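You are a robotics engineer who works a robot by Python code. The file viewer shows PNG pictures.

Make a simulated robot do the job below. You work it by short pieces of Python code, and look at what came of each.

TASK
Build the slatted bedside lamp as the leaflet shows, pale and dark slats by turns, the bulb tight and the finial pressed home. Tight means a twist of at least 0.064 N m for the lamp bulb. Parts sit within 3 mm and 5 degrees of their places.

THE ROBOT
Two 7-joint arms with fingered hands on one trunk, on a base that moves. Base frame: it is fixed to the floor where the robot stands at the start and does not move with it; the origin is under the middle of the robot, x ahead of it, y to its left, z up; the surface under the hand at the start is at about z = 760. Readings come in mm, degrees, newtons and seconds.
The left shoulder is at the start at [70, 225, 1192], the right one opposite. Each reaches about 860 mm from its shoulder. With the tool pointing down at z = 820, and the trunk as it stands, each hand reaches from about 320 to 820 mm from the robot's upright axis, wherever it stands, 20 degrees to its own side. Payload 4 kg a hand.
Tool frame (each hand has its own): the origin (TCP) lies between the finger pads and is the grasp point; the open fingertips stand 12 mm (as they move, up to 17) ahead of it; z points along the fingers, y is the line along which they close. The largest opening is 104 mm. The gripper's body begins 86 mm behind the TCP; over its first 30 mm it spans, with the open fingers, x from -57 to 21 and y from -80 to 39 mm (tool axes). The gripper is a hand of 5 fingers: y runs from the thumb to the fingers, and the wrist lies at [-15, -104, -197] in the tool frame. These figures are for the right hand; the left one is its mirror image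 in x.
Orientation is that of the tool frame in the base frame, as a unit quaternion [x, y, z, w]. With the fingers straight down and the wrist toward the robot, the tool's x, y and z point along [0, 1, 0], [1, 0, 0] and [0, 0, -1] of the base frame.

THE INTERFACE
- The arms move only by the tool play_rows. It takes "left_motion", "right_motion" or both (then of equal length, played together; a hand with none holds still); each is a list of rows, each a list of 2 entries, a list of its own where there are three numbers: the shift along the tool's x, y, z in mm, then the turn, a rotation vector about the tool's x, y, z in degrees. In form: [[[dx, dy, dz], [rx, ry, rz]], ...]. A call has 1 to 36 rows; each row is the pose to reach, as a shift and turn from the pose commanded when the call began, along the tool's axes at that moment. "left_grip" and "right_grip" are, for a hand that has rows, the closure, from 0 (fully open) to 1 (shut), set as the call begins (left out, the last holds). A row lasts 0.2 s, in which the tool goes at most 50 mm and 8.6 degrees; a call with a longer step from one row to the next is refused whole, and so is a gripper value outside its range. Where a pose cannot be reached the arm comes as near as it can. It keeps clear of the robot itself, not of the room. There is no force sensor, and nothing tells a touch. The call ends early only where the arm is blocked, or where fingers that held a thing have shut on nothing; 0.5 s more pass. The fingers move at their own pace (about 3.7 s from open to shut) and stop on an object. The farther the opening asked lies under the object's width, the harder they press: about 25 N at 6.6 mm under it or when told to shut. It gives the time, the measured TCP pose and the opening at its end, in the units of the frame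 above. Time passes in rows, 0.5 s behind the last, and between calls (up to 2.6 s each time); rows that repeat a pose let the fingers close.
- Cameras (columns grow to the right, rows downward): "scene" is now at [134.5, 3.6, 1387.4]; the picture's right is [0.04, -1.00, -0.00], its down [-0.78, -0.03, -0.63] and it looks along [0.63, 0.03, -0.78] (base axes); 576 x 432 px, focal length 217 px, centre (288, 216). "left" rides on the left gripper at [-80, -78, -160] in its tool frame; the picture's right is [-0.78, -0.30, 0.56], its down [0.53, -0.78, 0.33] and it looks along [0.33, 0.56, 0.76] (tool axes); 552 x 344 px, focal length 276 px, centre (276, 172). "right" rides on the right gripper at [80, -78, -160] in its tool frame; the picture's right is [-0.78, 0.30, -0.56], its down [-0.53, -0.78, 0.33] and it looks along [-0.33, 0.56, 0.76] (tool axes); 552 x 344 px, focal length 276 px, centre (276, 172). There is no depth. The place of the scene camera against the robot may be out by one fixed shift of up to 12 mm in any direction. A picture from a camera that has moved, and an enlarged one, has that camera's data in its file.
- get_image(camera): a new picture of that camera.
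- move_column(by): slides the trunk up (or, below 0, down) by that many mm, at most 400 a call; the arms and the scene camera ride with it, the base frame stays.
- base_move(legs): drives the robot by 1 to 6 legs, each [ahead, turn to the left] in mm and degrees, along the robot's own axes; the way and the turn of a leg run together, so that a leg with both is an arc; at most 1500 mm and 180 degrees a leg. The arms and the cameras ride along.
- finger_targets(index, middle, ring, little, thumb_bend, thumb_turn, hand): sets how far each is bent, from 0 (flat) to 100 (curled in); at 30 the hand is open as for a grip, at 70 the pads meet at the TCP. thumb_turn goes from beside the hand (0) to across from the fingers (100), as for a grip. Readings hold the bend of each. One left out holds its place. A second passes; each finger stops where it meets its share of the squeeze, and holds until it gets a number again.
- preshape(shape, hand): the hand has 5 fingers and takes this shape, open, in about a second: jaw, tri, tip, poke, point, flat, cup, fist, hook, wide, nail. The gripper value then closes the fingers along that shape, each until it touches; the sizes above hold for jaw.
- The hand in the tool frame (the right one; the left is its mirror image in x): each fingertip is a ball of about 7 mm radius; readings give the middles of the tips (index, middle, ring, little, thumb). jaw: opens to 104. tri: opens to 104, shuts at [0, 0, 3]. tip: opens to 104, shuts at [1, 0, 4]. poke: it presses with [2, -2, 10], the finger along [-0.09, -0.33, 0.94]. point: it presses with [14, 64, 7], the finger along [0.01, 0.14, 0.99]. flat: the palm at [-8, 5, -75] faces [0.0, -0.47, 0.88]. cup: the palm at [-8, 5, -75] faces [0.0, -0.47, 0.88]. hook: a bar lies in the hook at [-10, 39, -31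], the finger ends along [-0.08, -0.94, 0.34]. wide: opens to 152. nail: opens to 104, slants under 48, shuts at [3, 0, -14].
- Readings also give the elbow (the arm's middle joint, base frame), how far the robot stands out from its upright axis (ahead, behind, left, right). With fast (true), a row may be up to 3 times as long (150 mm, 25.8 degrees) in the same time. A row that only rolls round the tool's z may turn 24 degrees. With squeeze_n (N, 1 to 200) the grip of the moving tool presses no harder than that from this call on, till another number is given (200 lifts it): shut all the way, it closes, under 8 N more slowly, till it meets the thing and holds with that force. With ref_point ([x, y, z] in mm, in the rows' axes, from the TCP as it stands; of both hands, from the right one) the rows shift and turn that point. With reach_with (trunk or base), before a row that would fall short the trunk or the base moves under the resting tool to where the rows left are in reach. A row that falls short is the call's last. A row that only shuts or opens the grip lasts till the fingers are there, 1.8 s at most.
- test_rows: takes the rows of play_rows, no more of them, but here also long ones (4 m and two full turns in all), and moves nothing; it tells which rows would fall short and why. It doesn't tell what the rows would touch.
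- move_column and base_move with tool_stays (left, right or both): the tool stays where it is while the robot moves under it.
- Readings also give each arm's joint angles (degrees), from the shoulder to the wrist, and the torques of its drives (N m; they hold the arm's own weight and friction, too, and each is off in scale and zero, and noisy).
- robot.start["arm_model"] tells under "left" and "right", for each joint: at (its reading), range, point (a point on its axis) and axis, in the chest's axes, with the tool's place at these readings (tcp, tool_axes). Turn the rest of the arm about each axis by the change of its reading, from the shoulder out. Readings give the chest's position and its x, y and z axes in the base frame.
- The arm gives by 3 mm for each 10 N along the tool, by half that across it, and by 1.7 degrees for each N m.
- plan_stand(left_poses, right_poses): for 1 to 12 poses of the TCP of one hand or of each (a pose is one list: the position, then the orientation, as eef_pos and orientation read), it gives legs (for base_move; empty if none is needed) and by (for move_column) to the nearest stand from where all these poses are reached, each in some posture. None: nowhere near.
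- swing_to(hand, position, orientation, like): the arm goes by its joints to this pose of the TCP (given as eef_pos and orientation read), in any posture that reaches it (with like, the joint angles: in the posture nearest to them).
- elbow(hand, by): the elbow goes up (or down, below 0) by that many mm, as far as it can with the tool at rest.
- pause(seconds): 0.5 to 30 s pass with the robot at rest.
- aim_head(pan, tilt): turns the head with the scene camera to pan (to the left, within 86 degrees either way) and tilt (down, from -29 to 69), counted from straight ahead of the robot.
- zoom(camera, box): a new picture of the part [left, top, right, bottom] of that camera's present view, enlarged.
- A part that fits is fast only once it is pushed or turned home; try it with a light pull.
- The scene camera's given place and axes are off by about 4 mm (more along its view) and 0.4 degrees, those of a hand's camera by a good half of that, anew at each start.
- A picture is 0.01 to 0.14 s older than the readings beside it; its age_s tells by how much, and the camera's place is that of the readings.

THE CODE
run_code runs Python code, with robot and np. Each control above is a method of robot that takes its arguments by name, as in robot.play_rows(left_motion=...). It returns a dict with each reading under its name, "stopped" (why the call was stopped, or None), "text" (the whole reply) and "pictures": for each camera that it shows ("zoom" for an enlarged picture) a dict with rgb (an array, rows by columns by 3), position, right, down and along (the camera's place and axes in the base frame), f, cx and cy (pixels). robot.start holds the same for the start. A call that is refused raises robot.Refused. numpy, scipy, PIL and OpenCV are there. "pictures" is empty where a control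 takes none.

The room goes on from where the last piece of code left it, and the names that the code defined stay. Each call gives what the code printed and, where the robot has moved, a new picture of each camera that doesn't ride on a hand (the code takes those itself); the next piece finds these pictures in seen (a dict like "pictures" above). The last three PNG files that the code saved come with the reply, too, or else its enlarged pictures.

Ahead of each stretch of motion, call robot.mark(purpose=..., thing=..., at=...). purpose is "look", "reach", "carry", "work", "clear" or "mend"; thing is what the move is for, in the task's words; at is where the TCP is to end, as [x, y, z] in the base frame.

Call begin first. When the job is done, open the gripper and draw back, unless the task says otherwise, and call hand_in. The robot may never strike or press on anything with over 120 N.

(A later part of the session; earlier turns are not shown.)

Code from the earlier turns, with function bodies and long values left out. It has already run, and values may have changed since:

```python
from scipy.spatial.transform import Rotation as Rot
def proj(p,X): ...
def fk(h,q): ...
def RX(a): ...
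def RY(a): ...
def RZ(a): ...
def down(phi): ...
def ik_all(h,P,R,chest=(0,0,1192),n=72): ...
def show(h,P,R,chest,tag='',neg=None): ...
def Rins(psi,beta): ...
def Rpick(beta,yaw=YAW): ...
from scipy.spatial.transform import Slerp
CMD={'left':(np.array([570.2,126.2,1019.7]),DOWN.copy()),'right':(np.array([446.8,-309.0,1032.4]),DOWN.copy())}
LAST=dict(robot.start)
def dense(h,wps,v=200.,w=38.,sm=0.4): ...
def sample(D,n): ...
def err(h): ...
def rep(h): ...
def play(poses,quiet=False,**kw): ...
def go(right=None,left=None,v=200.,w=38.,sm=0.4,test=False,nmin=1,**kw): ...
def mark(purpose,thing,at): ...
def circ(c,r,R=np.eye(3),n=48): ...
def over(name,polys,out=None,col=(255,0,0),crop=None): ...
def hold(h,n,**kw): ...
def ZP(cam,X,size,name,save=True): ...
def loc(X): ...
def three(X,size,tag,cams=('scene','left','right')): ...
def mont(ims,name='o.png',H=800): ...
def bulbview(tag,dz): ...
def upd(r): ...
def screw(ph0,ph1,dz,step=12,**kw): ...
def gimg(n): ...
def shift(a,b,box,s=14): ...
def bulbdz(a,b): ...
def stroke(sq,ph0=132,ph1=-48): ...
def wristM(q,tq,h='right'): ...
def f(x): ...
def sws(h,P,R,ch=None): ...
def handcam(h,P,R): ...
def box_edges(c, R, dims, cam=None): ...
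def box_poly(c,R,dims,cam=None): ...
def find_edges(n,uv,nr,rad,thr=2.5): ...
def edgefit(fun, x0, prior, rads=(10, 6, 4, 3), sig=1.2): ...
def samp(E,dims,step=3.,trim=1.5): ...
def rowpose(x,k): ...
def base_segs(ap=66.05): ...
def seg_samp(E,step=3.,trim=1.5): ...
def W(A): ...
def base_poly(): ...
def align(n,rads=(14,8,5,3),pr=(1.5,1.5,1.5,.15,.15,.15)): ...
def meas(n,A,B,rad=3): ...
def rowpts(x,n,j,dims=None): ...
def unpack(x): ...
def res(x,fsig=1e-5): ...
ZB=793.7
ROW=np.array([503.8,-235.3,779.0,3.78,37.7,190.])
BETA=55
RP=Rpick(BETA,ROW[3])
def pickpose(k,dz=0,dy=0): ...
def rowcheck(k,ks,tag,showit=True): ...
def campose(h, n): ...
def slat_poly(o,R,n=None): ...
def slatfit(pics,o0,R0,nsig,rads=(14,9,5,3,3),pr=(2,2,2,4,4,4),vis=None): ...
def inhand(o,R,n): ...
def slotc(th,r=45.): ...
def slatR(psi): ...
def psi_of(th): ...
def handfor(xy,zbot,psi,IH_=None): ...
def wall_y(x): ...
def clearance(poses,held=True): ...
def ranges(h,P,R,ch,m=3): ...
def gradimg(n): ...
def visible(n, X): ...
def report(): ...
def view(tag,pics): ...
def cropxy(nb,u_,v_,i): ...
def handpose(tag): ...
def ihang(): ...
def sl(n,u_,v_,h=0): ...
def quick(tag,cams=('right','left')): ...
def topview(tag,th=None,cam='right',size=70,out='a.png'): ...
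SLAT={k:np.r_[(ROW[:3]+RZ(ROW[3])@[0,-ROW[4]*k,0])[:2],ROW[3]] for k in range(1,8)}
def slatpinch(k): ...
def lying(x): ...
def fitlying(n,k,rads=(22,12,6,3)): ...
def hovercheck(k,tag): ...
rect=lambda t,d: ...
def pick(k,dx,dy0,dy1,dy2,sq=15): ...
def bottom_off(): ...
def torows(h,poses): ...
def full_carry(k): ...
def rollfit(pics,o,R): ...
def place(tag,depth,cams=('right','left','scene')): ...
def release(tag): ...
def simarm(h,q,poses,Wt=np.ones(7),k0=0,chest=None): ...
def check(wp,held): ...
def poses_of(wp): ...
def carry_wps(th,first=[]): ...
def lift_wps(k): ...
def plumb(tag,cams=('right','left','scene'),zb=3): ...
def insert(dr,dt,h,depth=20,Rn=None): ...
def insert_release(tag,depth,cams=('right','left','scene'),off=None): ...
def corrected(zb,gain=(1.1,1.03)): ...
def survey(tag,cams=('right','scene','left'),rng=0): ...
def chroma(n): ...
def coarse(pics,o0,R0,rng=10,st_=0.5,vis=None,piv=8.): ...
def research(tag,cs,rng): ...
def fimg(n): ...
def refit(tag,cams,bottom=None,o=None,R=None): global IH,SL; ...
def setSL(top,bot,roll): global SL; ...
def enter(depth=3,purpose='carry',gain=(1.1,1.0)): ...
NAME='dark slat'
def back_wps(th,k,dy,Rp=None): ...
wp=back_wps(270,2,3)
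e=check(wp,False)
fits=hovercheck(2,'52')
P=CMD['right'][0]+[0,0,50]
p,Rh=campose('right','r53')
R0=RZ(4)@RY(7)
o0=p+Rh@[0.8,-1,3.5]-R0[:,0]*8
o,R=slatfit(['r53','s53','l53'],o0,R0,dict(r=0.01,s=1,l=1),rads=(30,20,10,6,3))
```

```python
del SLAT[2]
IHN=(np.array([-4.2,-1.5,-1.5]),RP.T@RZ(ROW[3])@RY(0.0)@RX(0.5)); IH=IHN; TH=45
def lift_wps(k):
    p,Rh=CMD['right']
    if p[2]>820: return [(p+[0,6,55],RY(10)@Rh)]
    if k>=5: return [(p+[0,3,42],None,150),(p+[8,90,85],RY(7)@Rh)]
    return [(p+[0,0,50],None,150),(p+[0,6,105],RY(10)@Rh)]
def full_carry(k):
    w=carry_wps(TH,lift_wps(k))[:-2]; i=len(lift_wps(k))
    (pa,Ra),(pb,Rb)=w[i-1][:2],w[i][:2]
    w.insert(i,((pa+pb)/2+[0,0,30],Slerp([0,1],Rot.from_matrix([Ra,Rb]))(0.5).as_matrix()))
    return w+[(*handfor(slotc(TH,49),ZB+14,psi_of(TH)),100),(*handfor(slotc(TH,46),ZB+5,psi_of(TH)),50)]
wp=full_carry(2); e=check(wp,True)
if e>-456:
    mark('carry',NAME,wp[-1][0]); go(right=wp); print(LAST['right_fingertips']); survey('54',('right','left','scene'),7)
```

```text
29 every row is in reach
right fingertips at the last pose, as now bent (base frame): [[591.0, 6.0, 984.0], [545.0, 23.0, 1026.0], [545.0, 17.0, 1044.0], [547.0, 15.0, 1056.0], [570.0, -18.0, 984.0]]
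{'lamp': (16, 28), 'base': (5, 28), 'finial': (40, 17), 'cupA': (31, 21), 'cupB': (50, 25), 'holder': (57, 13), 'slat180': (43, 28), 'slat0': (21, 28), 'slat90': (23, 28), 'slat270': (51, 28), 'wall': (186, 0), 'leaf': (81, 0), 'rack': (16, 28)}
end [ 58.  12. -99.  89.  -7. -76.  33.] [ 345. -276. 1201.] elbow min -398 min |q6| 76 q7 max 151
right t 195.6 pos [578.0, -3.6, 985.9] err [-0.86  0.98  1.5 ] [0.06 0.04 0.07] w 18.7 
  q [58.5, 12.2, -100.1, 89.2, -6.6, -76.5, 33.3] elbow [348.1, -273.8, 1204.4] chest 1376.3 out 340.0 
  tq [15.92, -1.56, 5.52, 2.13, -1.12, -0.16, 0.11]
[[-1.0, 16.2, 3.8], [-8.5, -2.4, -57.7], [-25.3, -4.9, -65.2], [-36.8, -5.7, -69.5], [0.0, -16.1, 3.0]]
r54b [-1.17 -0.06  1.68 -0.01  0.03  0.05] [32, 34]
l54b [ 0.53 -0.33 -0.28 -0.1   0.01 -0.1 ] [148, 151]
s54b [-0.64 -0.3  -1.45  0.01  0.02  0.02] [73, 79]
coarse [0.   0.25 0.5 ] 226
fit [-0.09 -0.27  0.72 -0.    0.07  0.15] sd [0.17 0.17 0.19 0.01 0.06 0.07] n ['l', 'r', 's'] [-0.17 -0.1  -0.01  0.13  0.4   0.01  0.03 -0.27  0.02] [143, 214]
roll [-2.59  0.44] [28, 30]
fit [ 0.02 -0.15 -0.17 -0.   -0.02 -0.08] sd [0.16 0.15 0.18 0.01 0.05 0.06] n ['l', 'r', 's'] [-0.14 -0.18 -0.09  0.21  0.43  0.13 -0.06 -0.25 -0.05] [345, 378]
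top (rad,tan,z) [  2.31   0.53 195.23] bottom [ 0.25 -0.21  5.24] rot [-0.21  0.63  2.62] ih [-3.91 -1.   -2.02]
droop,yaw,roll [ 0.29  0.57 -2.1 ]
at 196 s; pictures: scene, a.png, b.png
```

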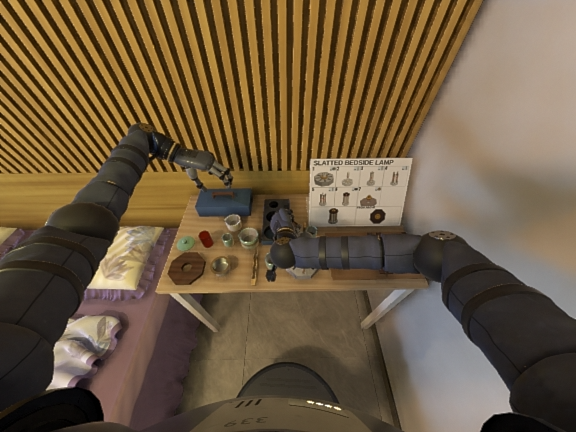

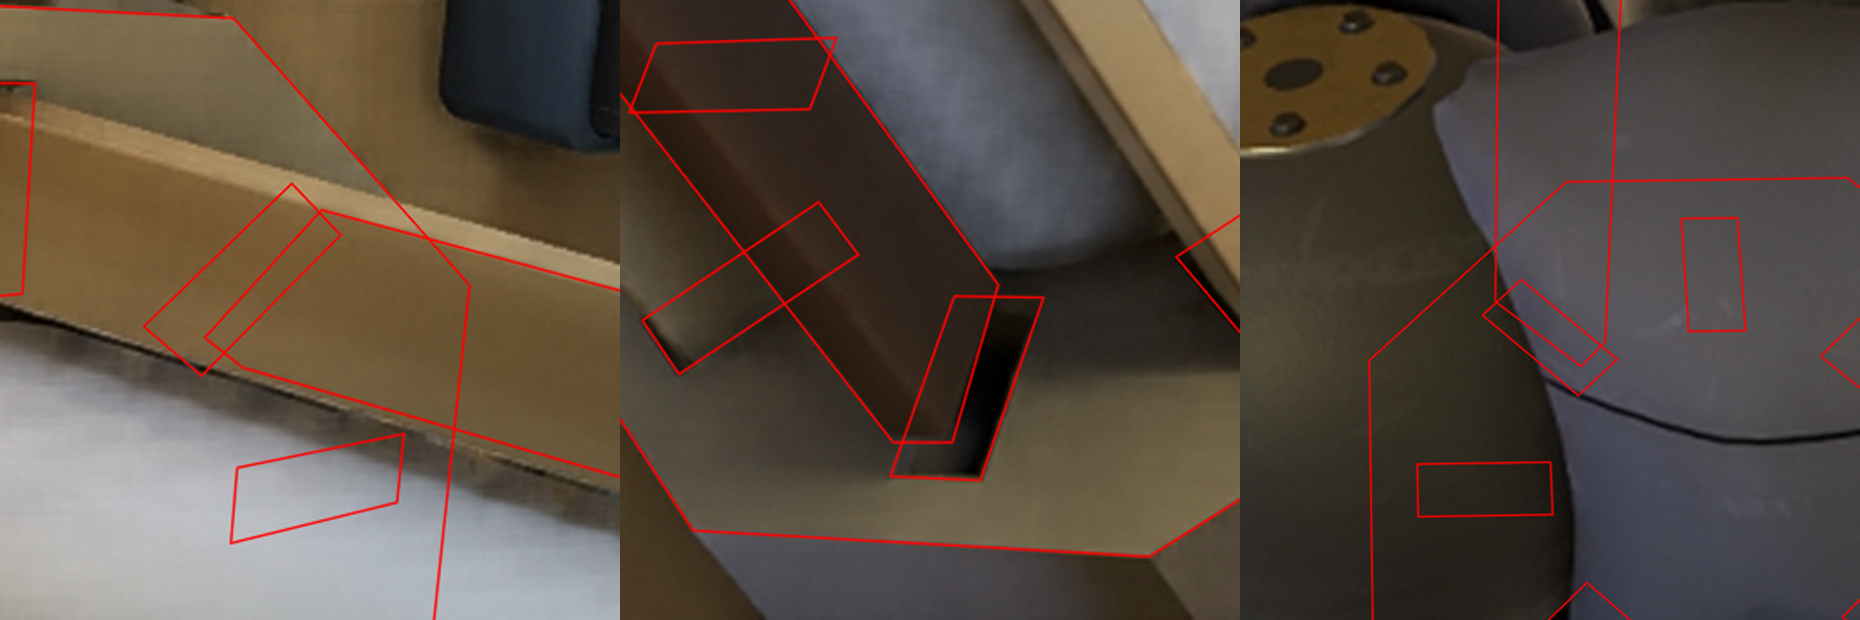

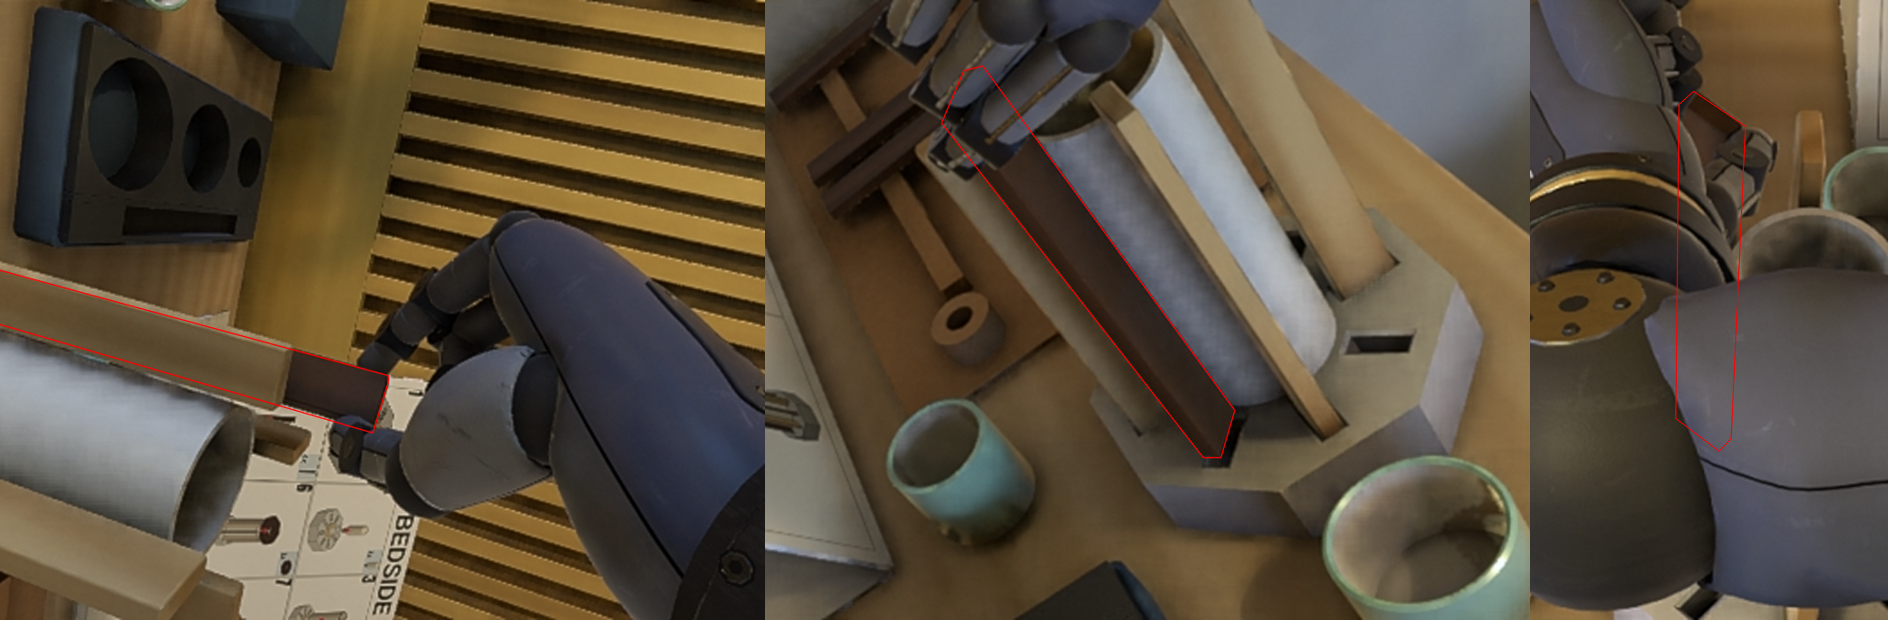

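```python
setSL([2.0,0.4,195.2],[0.25,-0.2,5.3],2.0)
enter(4)
def footview(tag,cams):
    ims=[]
    for c in cams:
        n=c[0]+tag; p=ZP(c,[*slotc(TH),ZB+8],60,n,False); im=np.asarray(p['rgb']); uv=proj(n,[*slotc(TH),ZB+8])/2; H=im.shape[0]; u_=int(np.clip(uv[0],H/2,im.shape[1]-H/2))
        ims.append(np.clip(255*(im[:,u_-H//2:u_+H//2]/220.)**0.75,0,255).astype(np.uint8))
    mont(ims,'a.png',620)
footview('55',('left',)); topview('55t',out='b.png');
```

```text
right t 197.1 pos [576.7, -5.2, 977.2] err [-1.19  1.1   2.08] [-0.13 -0.1   0.12] w 18.7 
  q [57.1, 11.2, -99.9, 87.0, -8.0, -77.2, 34.9] elbow [344.3, -270.9, 1196.0] chest 1376.3 out 335.0 
  tq [15.61, -1.84, 5.34, 2.36, -1.22, -0.08, 0.17]
[[-1.0, 16.2, 3.8], [-8.5, -2.4, -57.7], [-25.3, -4.9, -65.2], [-36.8, -5.7, -69.5], [0.0, -16.1, 3.0]]
at 197 s; pictures: scene, a.png, b.png
```

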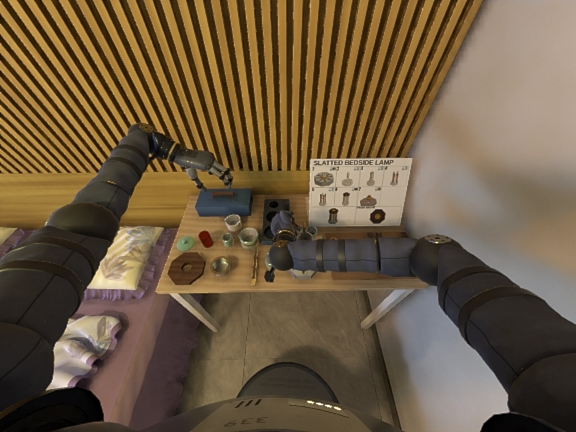

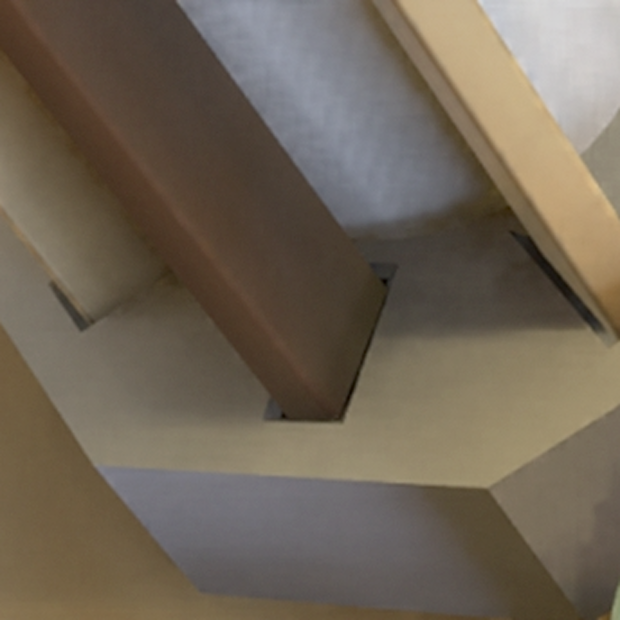

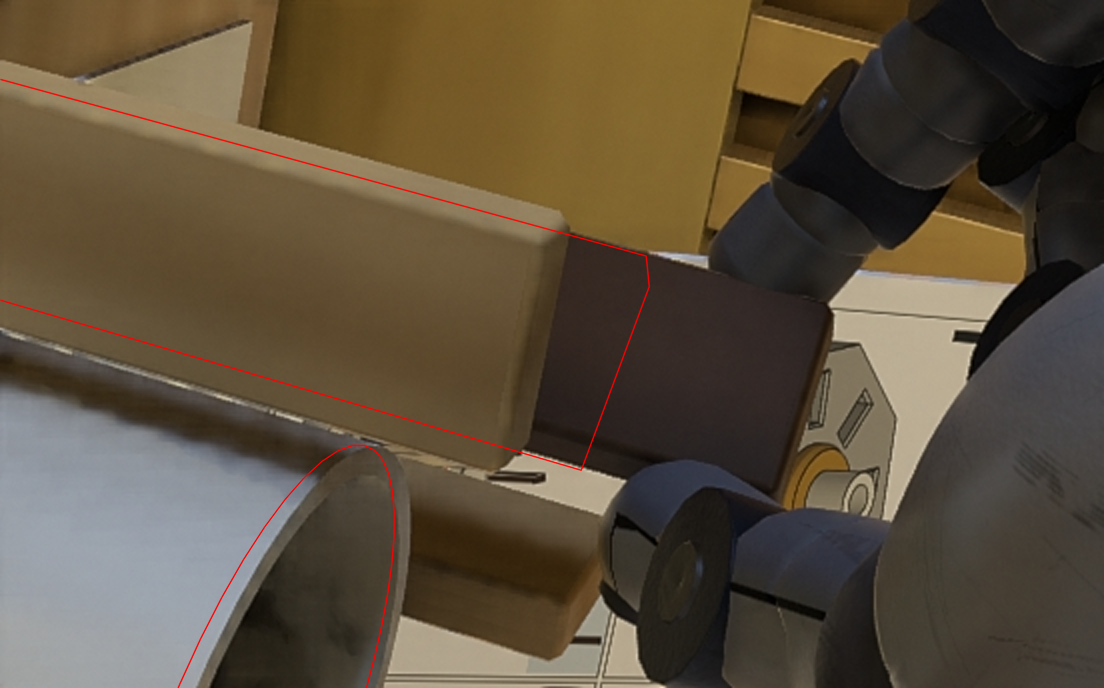

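```python
def finish(tag,more=9):
    P=CMD['right'][0]+[0,0,-more]; mark('carry',NAME,P); go(right=[(P,None)],v=35,sm=0.2); release(tag)
finish('56')
topview('56l',cam='left',out='a.png',size=90)
wp=back_wps(45,3,3.5); e=check(wp,False)
```

```text
right t 197.9 pos [577.0, -5.1, 966.8] err [-0.89  1.2   0.68] [-0.14 -0.26  0.  ] w 18.7 
  q [56.3, 11.0, -100.2, 85.7, -8.9, -76.3, 35.6] elbow [340.7, -266.5, 1192.0] chest 1376.3 out 334.0 
  tq [15.43, -0.71, 5.26, 2.82, -1.2, -0.2, 0.19]
[[0.1, 20.5, 4.0], [-8.1, -5.2, -51.2], [-24.4, -7.5, -57.6], [-37.2, -8.1, -66.1], [-0.7, -21.3, 3.8]]
27 every row is in reach
right fingertips at the last pose, as now bent (base frame): [[520.0, -365.0, 796.0], [480.0, -343.0, 836.0], [462.0, -342.0, 832.0], [448.0, -342.0, 832.0], [517.0, -324.0, 797.0]]
{'lamp': (17, 0), 'base': (168, 0), 'finial': (101, 19), 'cupA': (174, 0), 'cupB': (155, 0), 'holder': (178, 19), 'slat180': (32, 0), 'slat0': (14, 0), 'slat90': (16, 0), 'slat270': (22, 4), 'slat45': (3, 0), 'wall': (148, 26), 'leaf': (211, 0), 'rack': (4, 26)}
end [ 16.  34. -54.  75. -17. -68. 158.] [ 159. -394. 1108.] elbow min -414 min |q6| 68 q7 max 158
at 199 s; pictures: scene, b.png, a.png
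```

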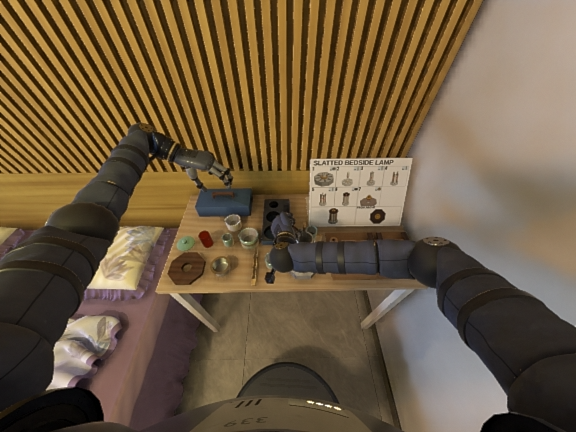

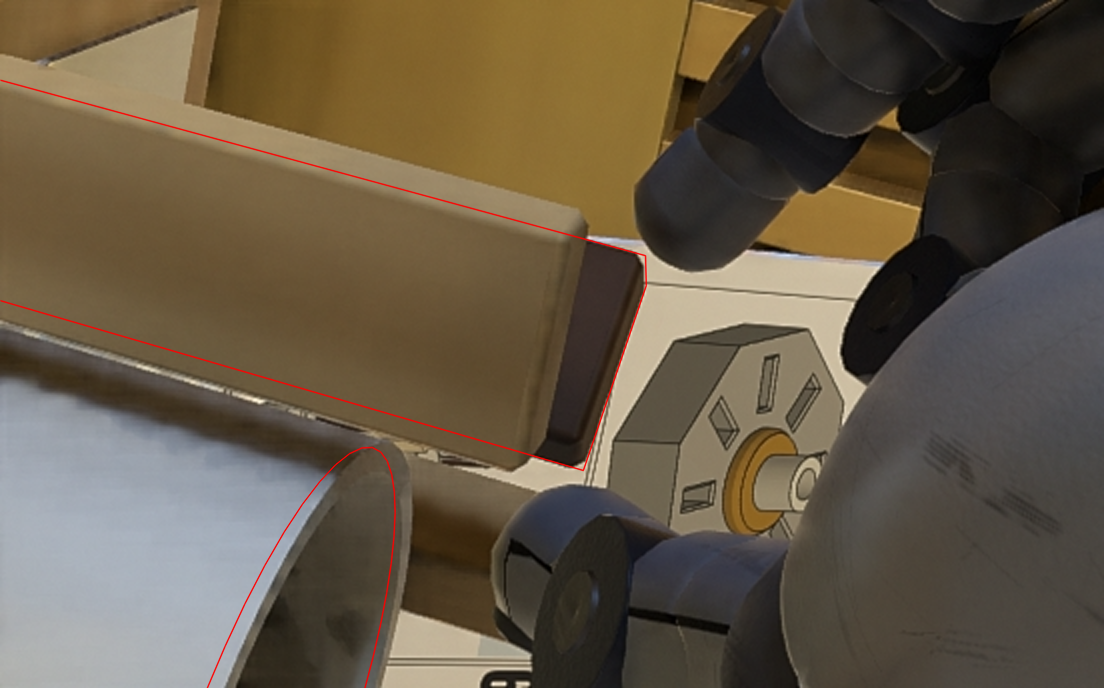

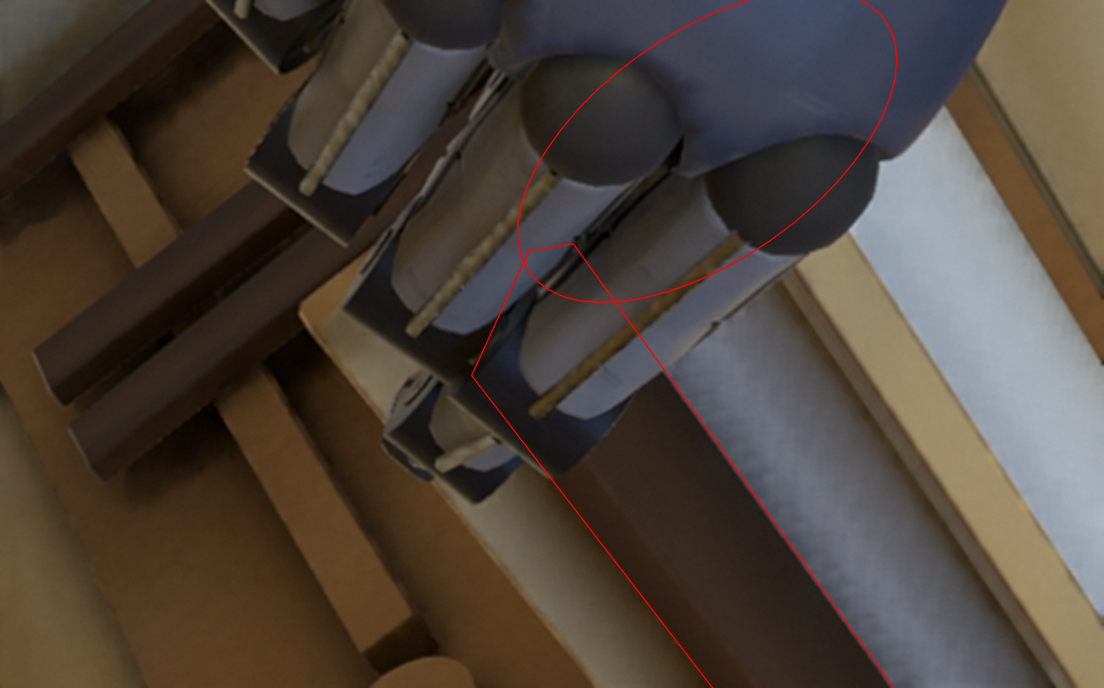

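```python
wp=back_wps(45,3,4.5)
mark('reach',NAME,pickpose(3)); go(right=wp); print(LAST['right_fingertips']); fits=hovercheck(3,'57')
```

```text
right t 205.1 pos [515.7, -344.3, 798.3] err [-1.03  0.64  0.85] [-0.12  0.05  0.03] w 27.6 
  q [15.8, 33.8, -54.2, 76.0, -17.0, -68.9, 157.6] elbow [159.7, -395.1, 1106.3] chest 1376.0 out 476.0 
  tq [10.18, 6.58, 3.19, 3.71, -0.97, -0.41, 0.04]
[[0.1, 21.0, 3.8], [-9.3, -3.7, -47.7], [-25.1, -6.7, -55.1], [-36.7, -8.3, -61.9], [-0.7, -21.3, 3.8]]
slat 3 [ 512.1  -350.26    4.52] [ 0.97 -0.31 -0.17] [67, 100]
slat 4 [ 513.39 -381.73    2.01] [-0.9 -1.5 -0.1] [95, 108]
 index [  6.02 -15.38  16.32] thumb [ 5.96 26.92 15.71] pose-cmd [-1.03  0.64  0.85] neighbours {4: [-1.2, -31.5]}
at 205 s; pictures: scene, o.png
```

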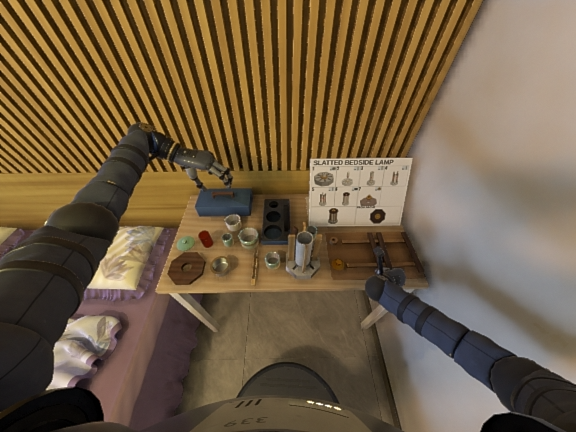

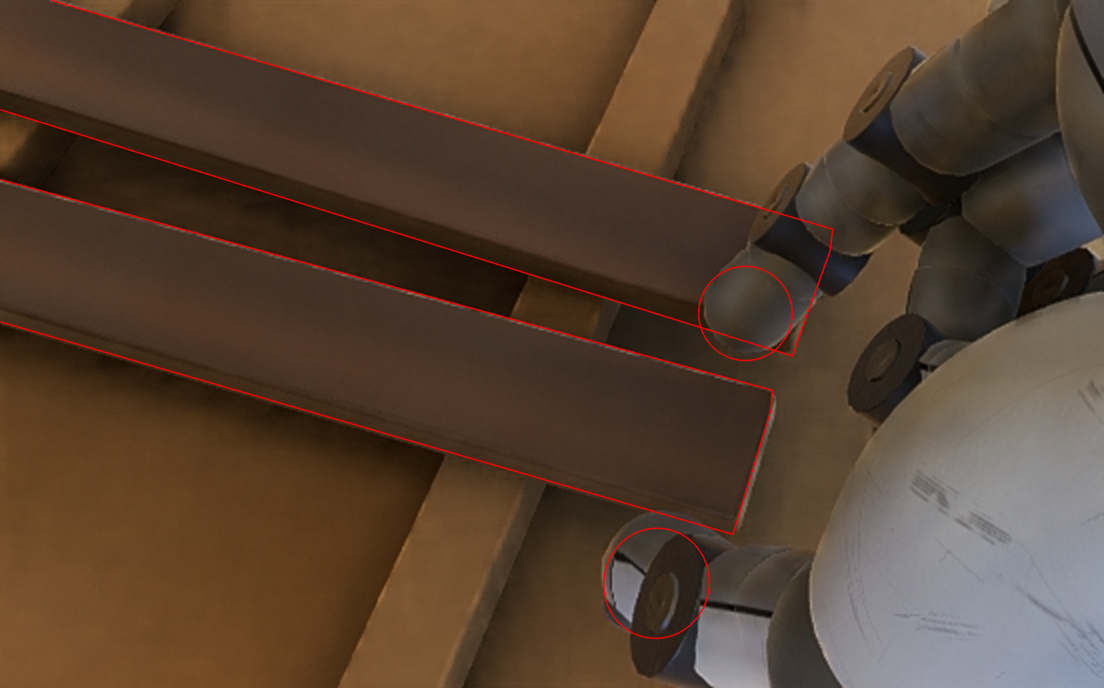

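```python
def pick(k,dx,dy0,dy1,dy2,sq=11,dym=None):
    p,Rh=CMD['right']; F=RZ(ROW[3]); mark('reach',NAME,p+F@[dx,dy2,-16])
    go(right=[(p+F@[dx,dy0,-7.5],None,40),(p+F@[dx,dy0 if dym is None else dym,-11.5],None,25),(p+F@[dx,dy1,-16],None,25)],sm=0.2,quiet=True)
    play({'right':[(p+F@[dx,dy2,-16],Rh)]*3},right_grip=1.0,squeeze_n=sq); print(LAST['right_fingertips'])
for j in fits: SLAT[j]=fits[j]
pick(3,1.5,0.2,5.5,2.5,dym=2.5)
SLAT[3]=SLAT[3]+[0,7,0]; fits=hovercheck(3,'58'); IH=IHN
for TH in (135,315): wp=full_carry(3); e=check(wp,True)
```

```text
right t 207.2 pos [517.5, -342.1, 781.9] err [-0.56  0.25  0.45] [-0.12  0.05  0.03] w 21.7 
  q [16.3, 31.5, -54.3, 71.5, -18.4, -66.6, 158.6] elbow [162.7, -386.4, 1101.2] chest 1376.0 out 464.0 
  tq [10.53, 5.72, 3.18, 3.22, -0.95, -0.37, 0.07]
[[0.2, 15.8, 2.6], [-8.8, -2.9, -50.2], [-25.0, -7.3, -57.9], [-36.2, -8.6, -64.7], [-0.3, -15.9, 1.8]]
slat 3 [ 511.03 -343.1     2.62] [-1.07  0.16 -1.91] [96, 108]
slat 4 [ 513.21 -381.2     1.97] [-0.18  0.53 -0.04] [44, 59]
 index [  8.46 -15.07   0.92] thumb [ 7.01 16.61  1.22] pose-cmd [-0.56  0.25  0.45] neighbours {4: [0.4, -38.2]}
40 every row is in reach
right fingertips at the last pose, as now bent (base frame): [[501.0, 3.0, 984.0], [490.0, -39.0, 1022.0], [495.0, -39.0, 1040.0], [496.0, -40.0, 1053.0], [525.0, -19.0, 985.0]]
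{'lamp': (16, 39), 'base': (5, 39), 'finial': (28, 16), 'cupA': (103, 11), 'cupB': (61, 36), 'holder': (68, 10), 'slat180': (23, 39), 'slat0': (51, 39), 'slat90': (21, 39), 'slat270': (43, 39), 'slat45': (37, 39), 'wall': (151, 0), 'leaf': (58, 0), 'rack': (16, 39)}
end [  68.   36. -107.   85.  -21.   31.    9.] [ 326. -404. 1270.] elbow min -421 min |q6| 4 q7 max 158
40 every row is in reach
right fingertips at the last pose, as now bent (base frame): [[570.0, -58.0, 984.0], [559.0, -100.0, 1022.0], [564.0, -100.0, 1040.0], [565.0, -100.0, 1053.0], [594.0, -80.0, 985.0]]
{'lamp': (16, 39), 'base': (5, 39), 'finial': (43, 18), 'cupA': (47, 25), 'cupB': (123, 39), 'holder': (52, 14), 'slat180': (44, 39), 'slat0': (21, 39), 'slat90': (49, 39), 'slat270': (23, 39), 'slat45': (36, 39), 'wall': (151, 0), 'leaf': (58, 0), 'rack': (16, 39)}
end [  67.   35. -101.   66.  -21.   49.    7.] [ 329. -396. 1264.] elbow min -439 min |q6| 3 q7 max 158
at 207 s; pictures: scene, o.png
```

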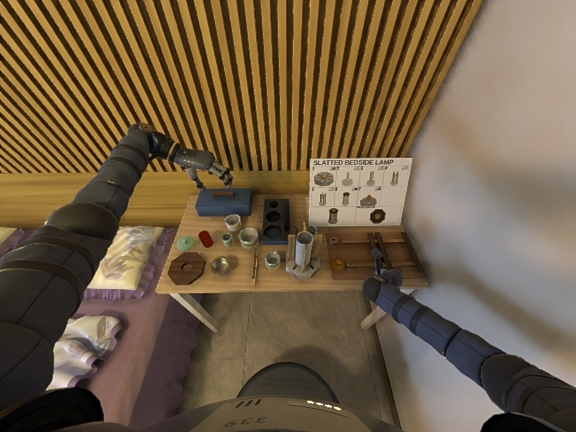

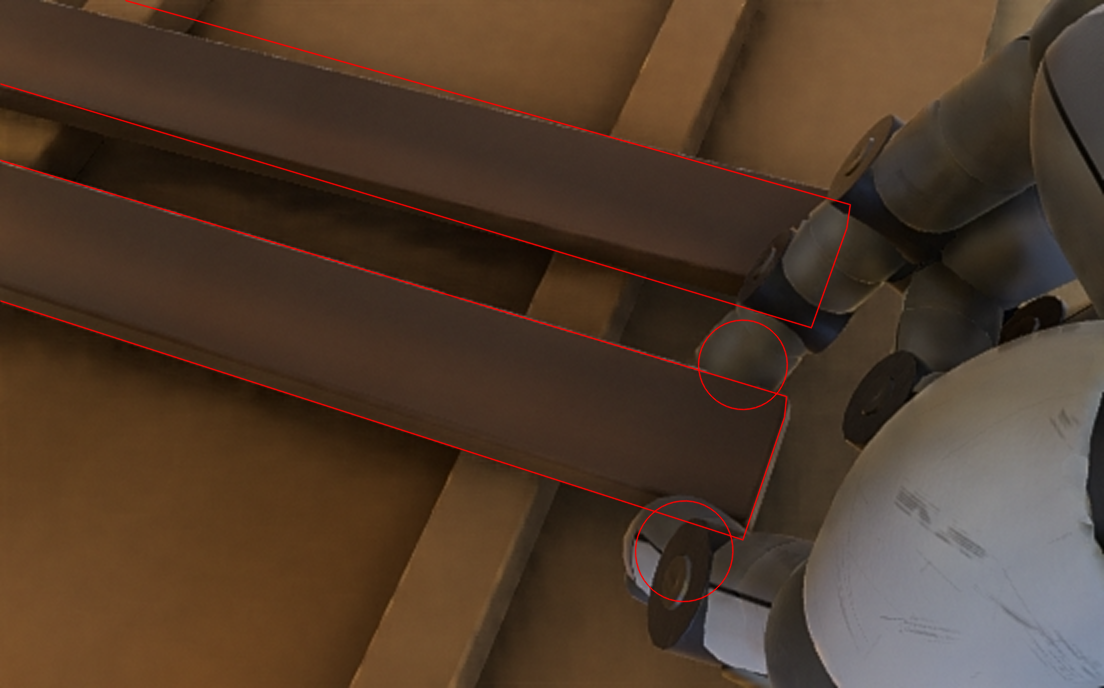

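```python
SLAT[4]=np.array([513.3,-382.5,2.6]); del SLAT[3]
TH=315; IH=(IHN[0],RP.T@RZ(ROW[3]-0.6)@RX(0)); wp=full_carry(3)
D=dense('right',wp,220,42.4); print((len(D)-2)*0.05)
mark('carry',NAME,wp[-1][0]); go(right=wp,v=220,w=42.4); print(LAST['right_fingertips']); survey('59',('right','left','scene'),7)
```

```text
36.5
right t 215.4 pos [580.5, -70.4, 986.0] err [-0.39  0.94  1.62] [ 0.04 -0.26 -0.01] w 18.7 
  q [69.0, 35.0, -104.1, 67.8, -18.0, 46.6, 5.1] elbow [328.0, -395.8, 1270.9] chest 1377.5 out 472.0 
  tq [17.86, 2.88, 6.01, 0.58, 0.63, 0.24, 0.11]
[[0.2, 15.8, 2.6], [-7.8, -3.1, -58.4], [-24.7, -3.3, -64.9], [-37.2, -5.0, -71.4], [0.2, -16.5, 3.4]]
r59b [ 0.81  0.24  0.4   0.02 -0.06 -0.04] [103, 106]
l59b [ 0.73 -0.33 -0.3  -0.09 -0.01 -0.1 ] [147, 148]
s59b [-0.41  0.25  1.   -0.01  0.01 -0.04] [150, 156]
coarse [ 0.    1.25 -1.  ] 145
fit [-1.73 -1.44  0.28  0.   -0.06  0.88] sd [0.15 0.18 0.18 0.01 0.08 0.06] n ['l', 'r', 's'] [-0.29 -0.11  0.17  0.12  0.07  0.02  0.12  0.06  0.09] [209, 241]
roll [-1.09  0.19] [30, 30]
fit [-0.26 -0.05 -0.26  0.   -0.22 -0.04] sd [0.15 0.17 0.17 0.01 0.06 0.04] n ['l', 'r', 's'] [-0.36 -0.09  0.1   0.31  0.21 -0.13  0.05 -0.11  0.06] [304, 347]
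top (rad,tan,z) [ -1.56   0.62 199.2 ] bottom [-1.62  4.43  9.24] rot [1.15 0.01 1.02] ih [-5.73 -0.18 -2.85]
droop,yaw,roll [ 0.97 -0.75 -1.06]
at 215 s; pictures: scene, a.png, b.png
```

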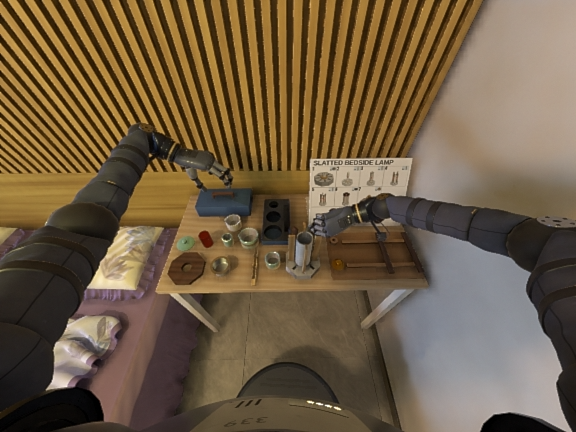

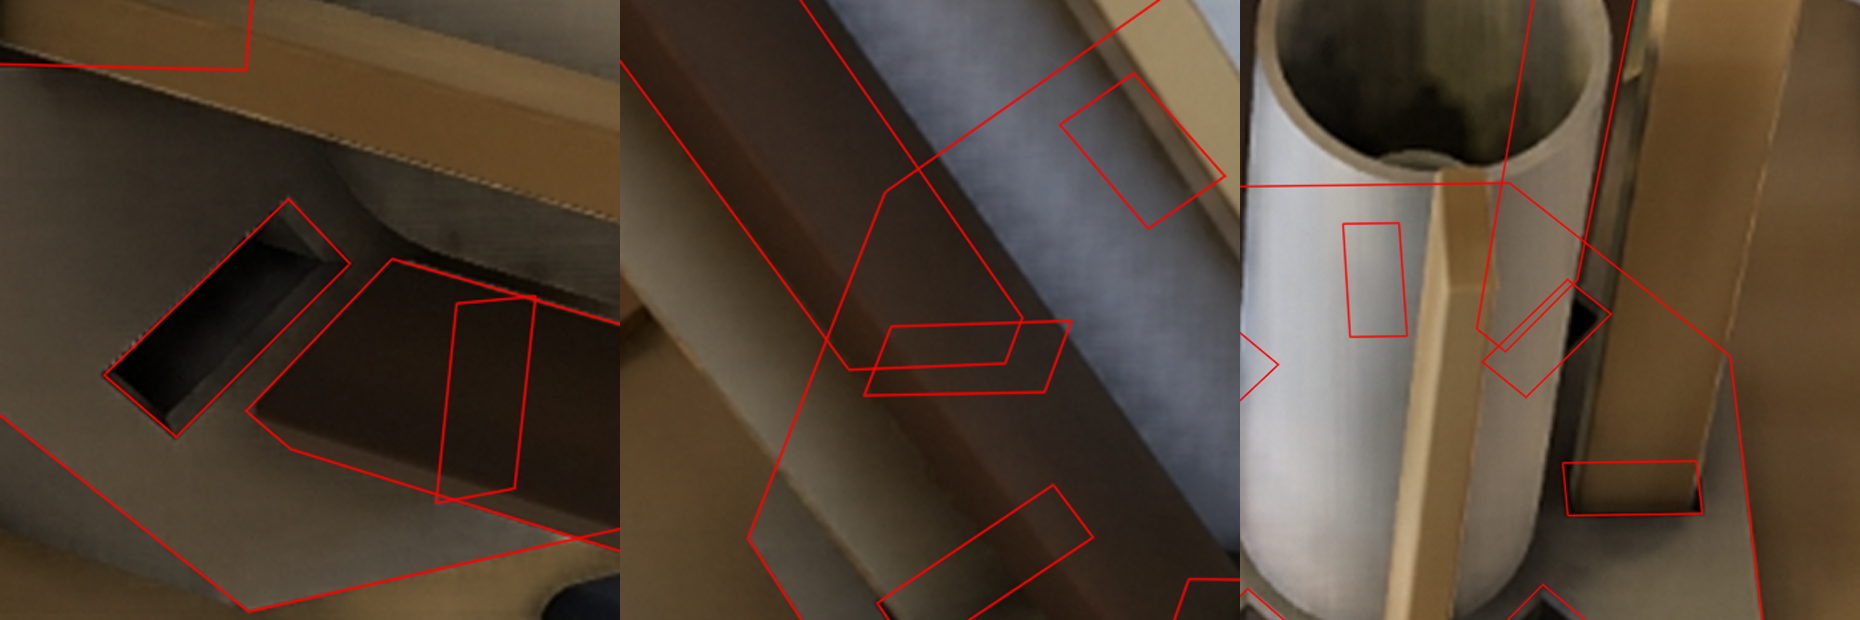

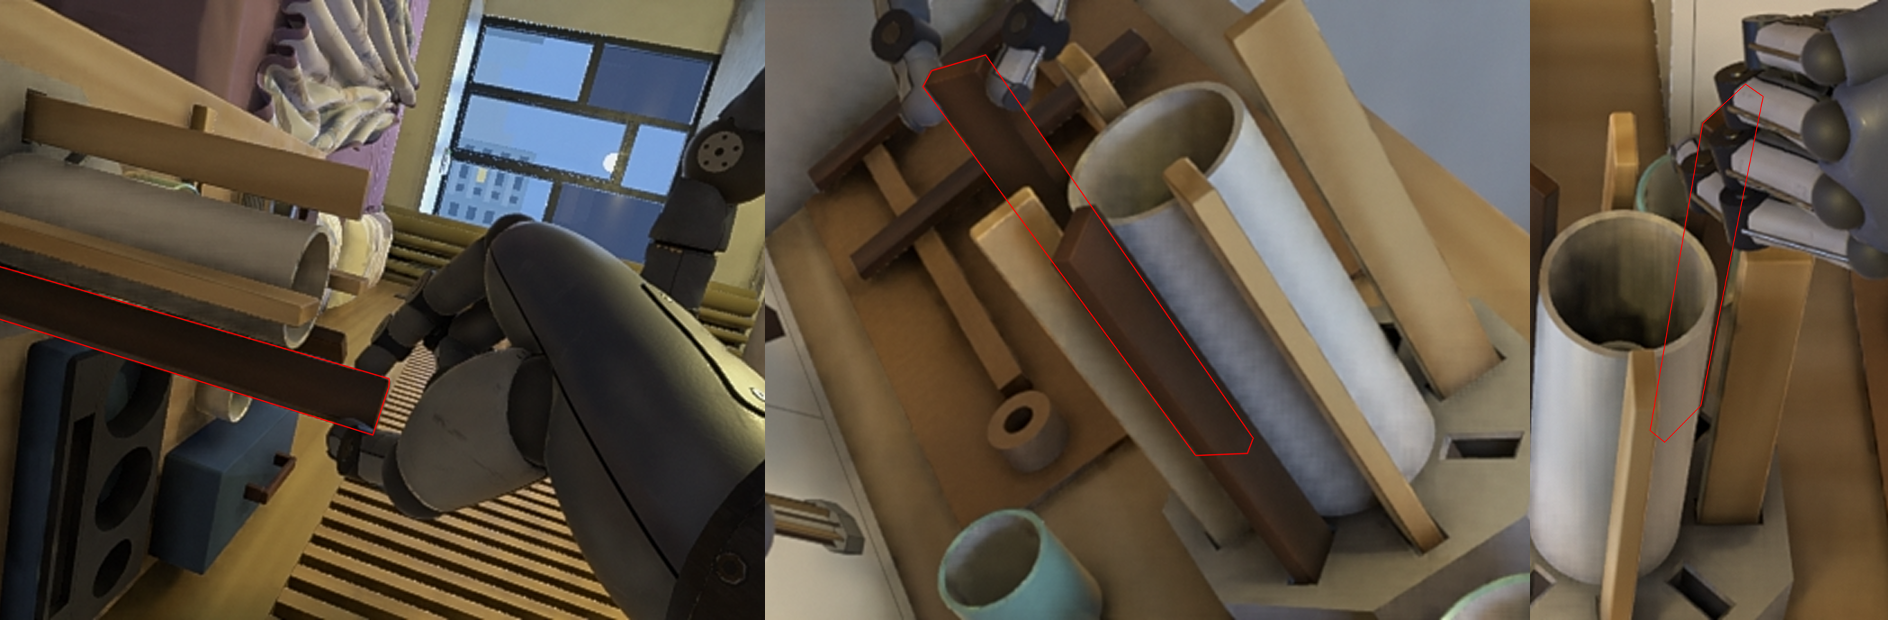

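```python
enter(3.5); footview('60',('right','scene')); topview('60t',out='b.png');
```

```text
right t 216.6 pos [580.7, -72.8, 973.7] err [-0.8   0.15  1.98] [ 0.16 -0.06  0.16] w 18.7 
  q [68.1, 34.0, -104.4, 65.9, -18.0, 46.7, 5.6] elbow [330.8, -393.3, 1265.5] chest 1377.5 out 467.0 
  tq [17.98, 2.2, 5.77, 0.13, 0.7, 0.38, 0.08]
[[0.2, 15.8, 2.6], [-7.8, -3.1, -58.4], [-24.7, -3.3, -64.9], [-37.2, -5.0, -71.4], [0.2, -16.5, 3.4]]
at 217 s; pictures: scene, a.png, b.png
```

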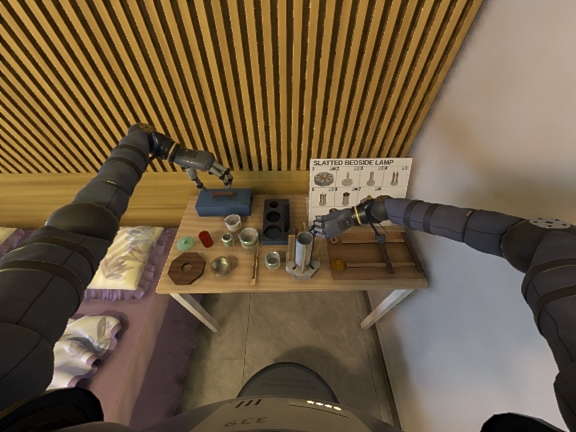

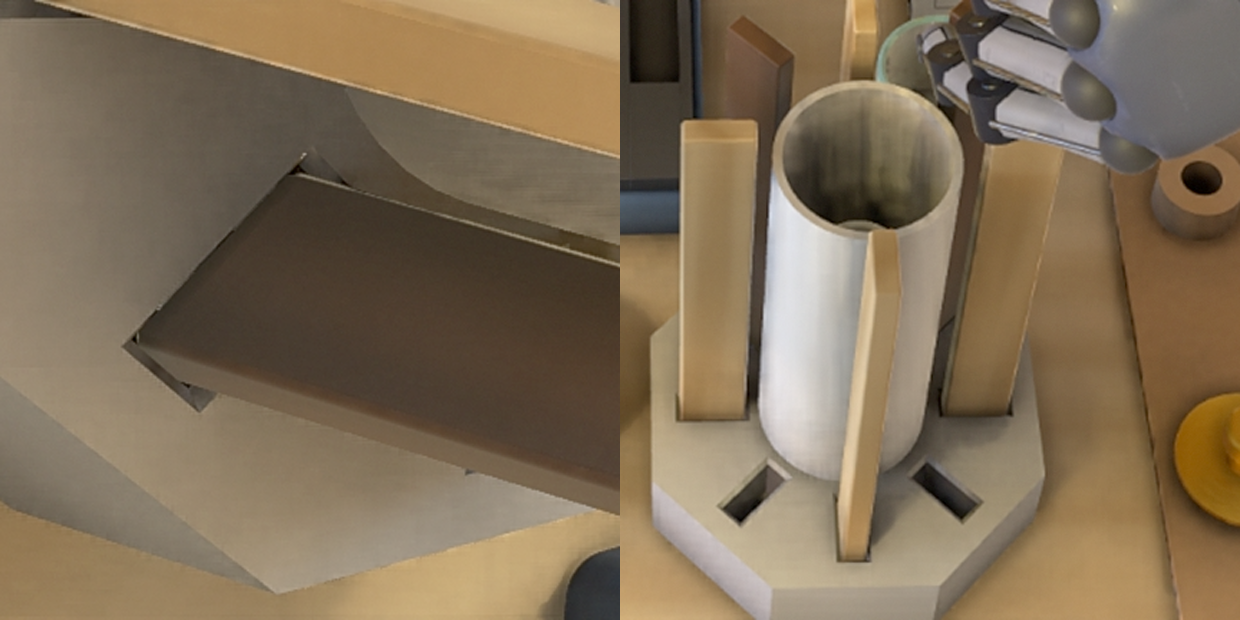

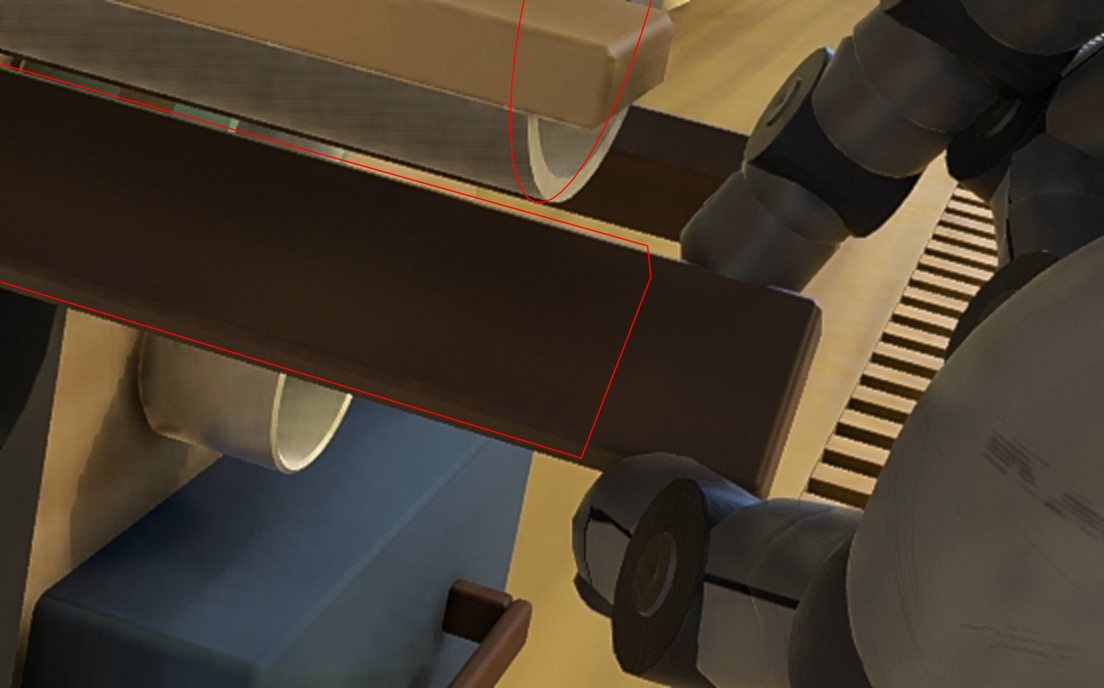

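```python
finish('61',9)
wp=back_wps(315,4,0); e=check(wp,False)
```

```text
right t 217.5 pos [580.7, -70.2, 963.9] err [-0.8   2.75  1.18] [ 0.16 -0.06  0.16] w 18.7 
  q [66.9, 33.2, -104.0, 64.3, -17.9, 47.0, 4.6] elbow [333.0, -387.3, 1261.4] chest 1377.6 out 463.0 
  tq [17.84, 2.48, 5.78, 0.4, 0.65, 0.28, 0.09]
[[-0.1, 19.5, 4.4], [-8.6, -3.9, -50.5], [-24.9, -4.9, -59.1], [-36.6, -8.1, -64.6], [0.4, -21.1, 3.1]]
38 every row is in reach
right fingertips at the last pose, as now bent (base frame): [[522.0, -401.0, 796.0], [483.0, -380.0, 835.0], [464.0, -379.0, 833.0], [451.0, -378.0, 831.0], [519.0, -360.0, 797.0]]
{'lamp': (13, 0), 'base': (164, 0), 'finial': (116, 28), 'cupA': (154, 0), 'cupB': (177, 0), 'holder': (189, 28), 'slat180': (34, 0), 'slat0': (13, 0), 'slat90': (47, 0), 'slat270': (15, 0), 'slat45': (33, 0), 'slat315': (1, 0), 'wall': (111, 37), 'leaf': (211, 0), 'rack': (4, 37)}
end [ 13.  35. -47.  74. -18. -63. 154.] [ 146. -402. 1109.] elbow min -437 min |q6| 5 q7 max 154
at 219 s; pictures: scene, b.png
```

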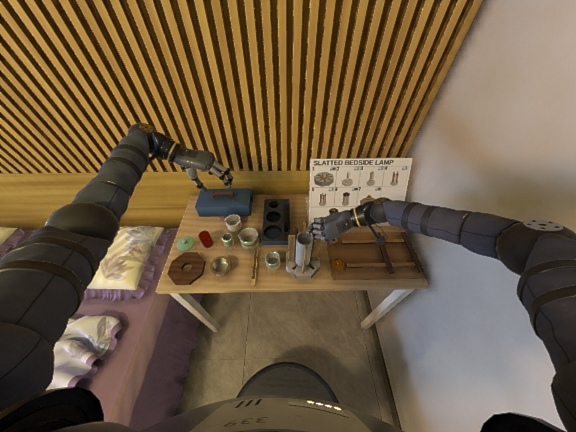

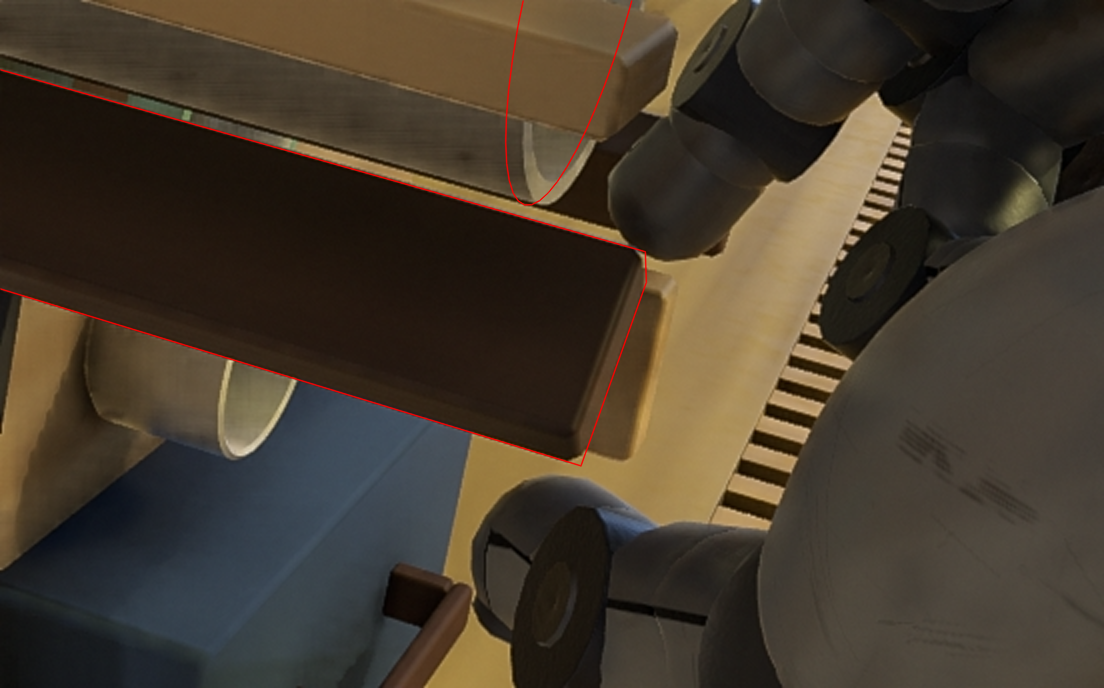

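```python
wp=back_wps(315,4,-1.5)
mark('reach',NAME,pickpose(4)); go(right=wp,v=220,w=42); print(LAST['right_fingertips']); fits=hovercheck(4,'62')
```

```text
right t 226.3 pos [519.4, -382.3, 798.1] err [0.09 1.47 0.65] [-0.13  0.19  0.03] w 26.9 
  q [13.3, 35.4, -47.8, 74.5, -17.2, -63.6, 153.9] elbow [147.3, -403.1, 1109.3] chest 1376.5 out 484.0 
  tq [10.24, 7.24, 3.28, 3.11, -1.04, -0.29, 0.06]
[[-0.1, 19.5, 4.4], [-7.6, -3.6, -47.7], [-25.0, -7.2, -56.2], [-36.8, -8.0, -61.5], [0.4, -21.1, 3.1]]
slat 4 [ 514.33 -383.03    4.65] [ 1.03 -0.53  2.05] [91, 101]
 index [  7.25 -19.22  15.44] thumb [ 7.52 21.38 16.77] pose-cmd [0.09 1.47 0.65] neighbours {}
at 226 s; pictures: scene, o.png
```

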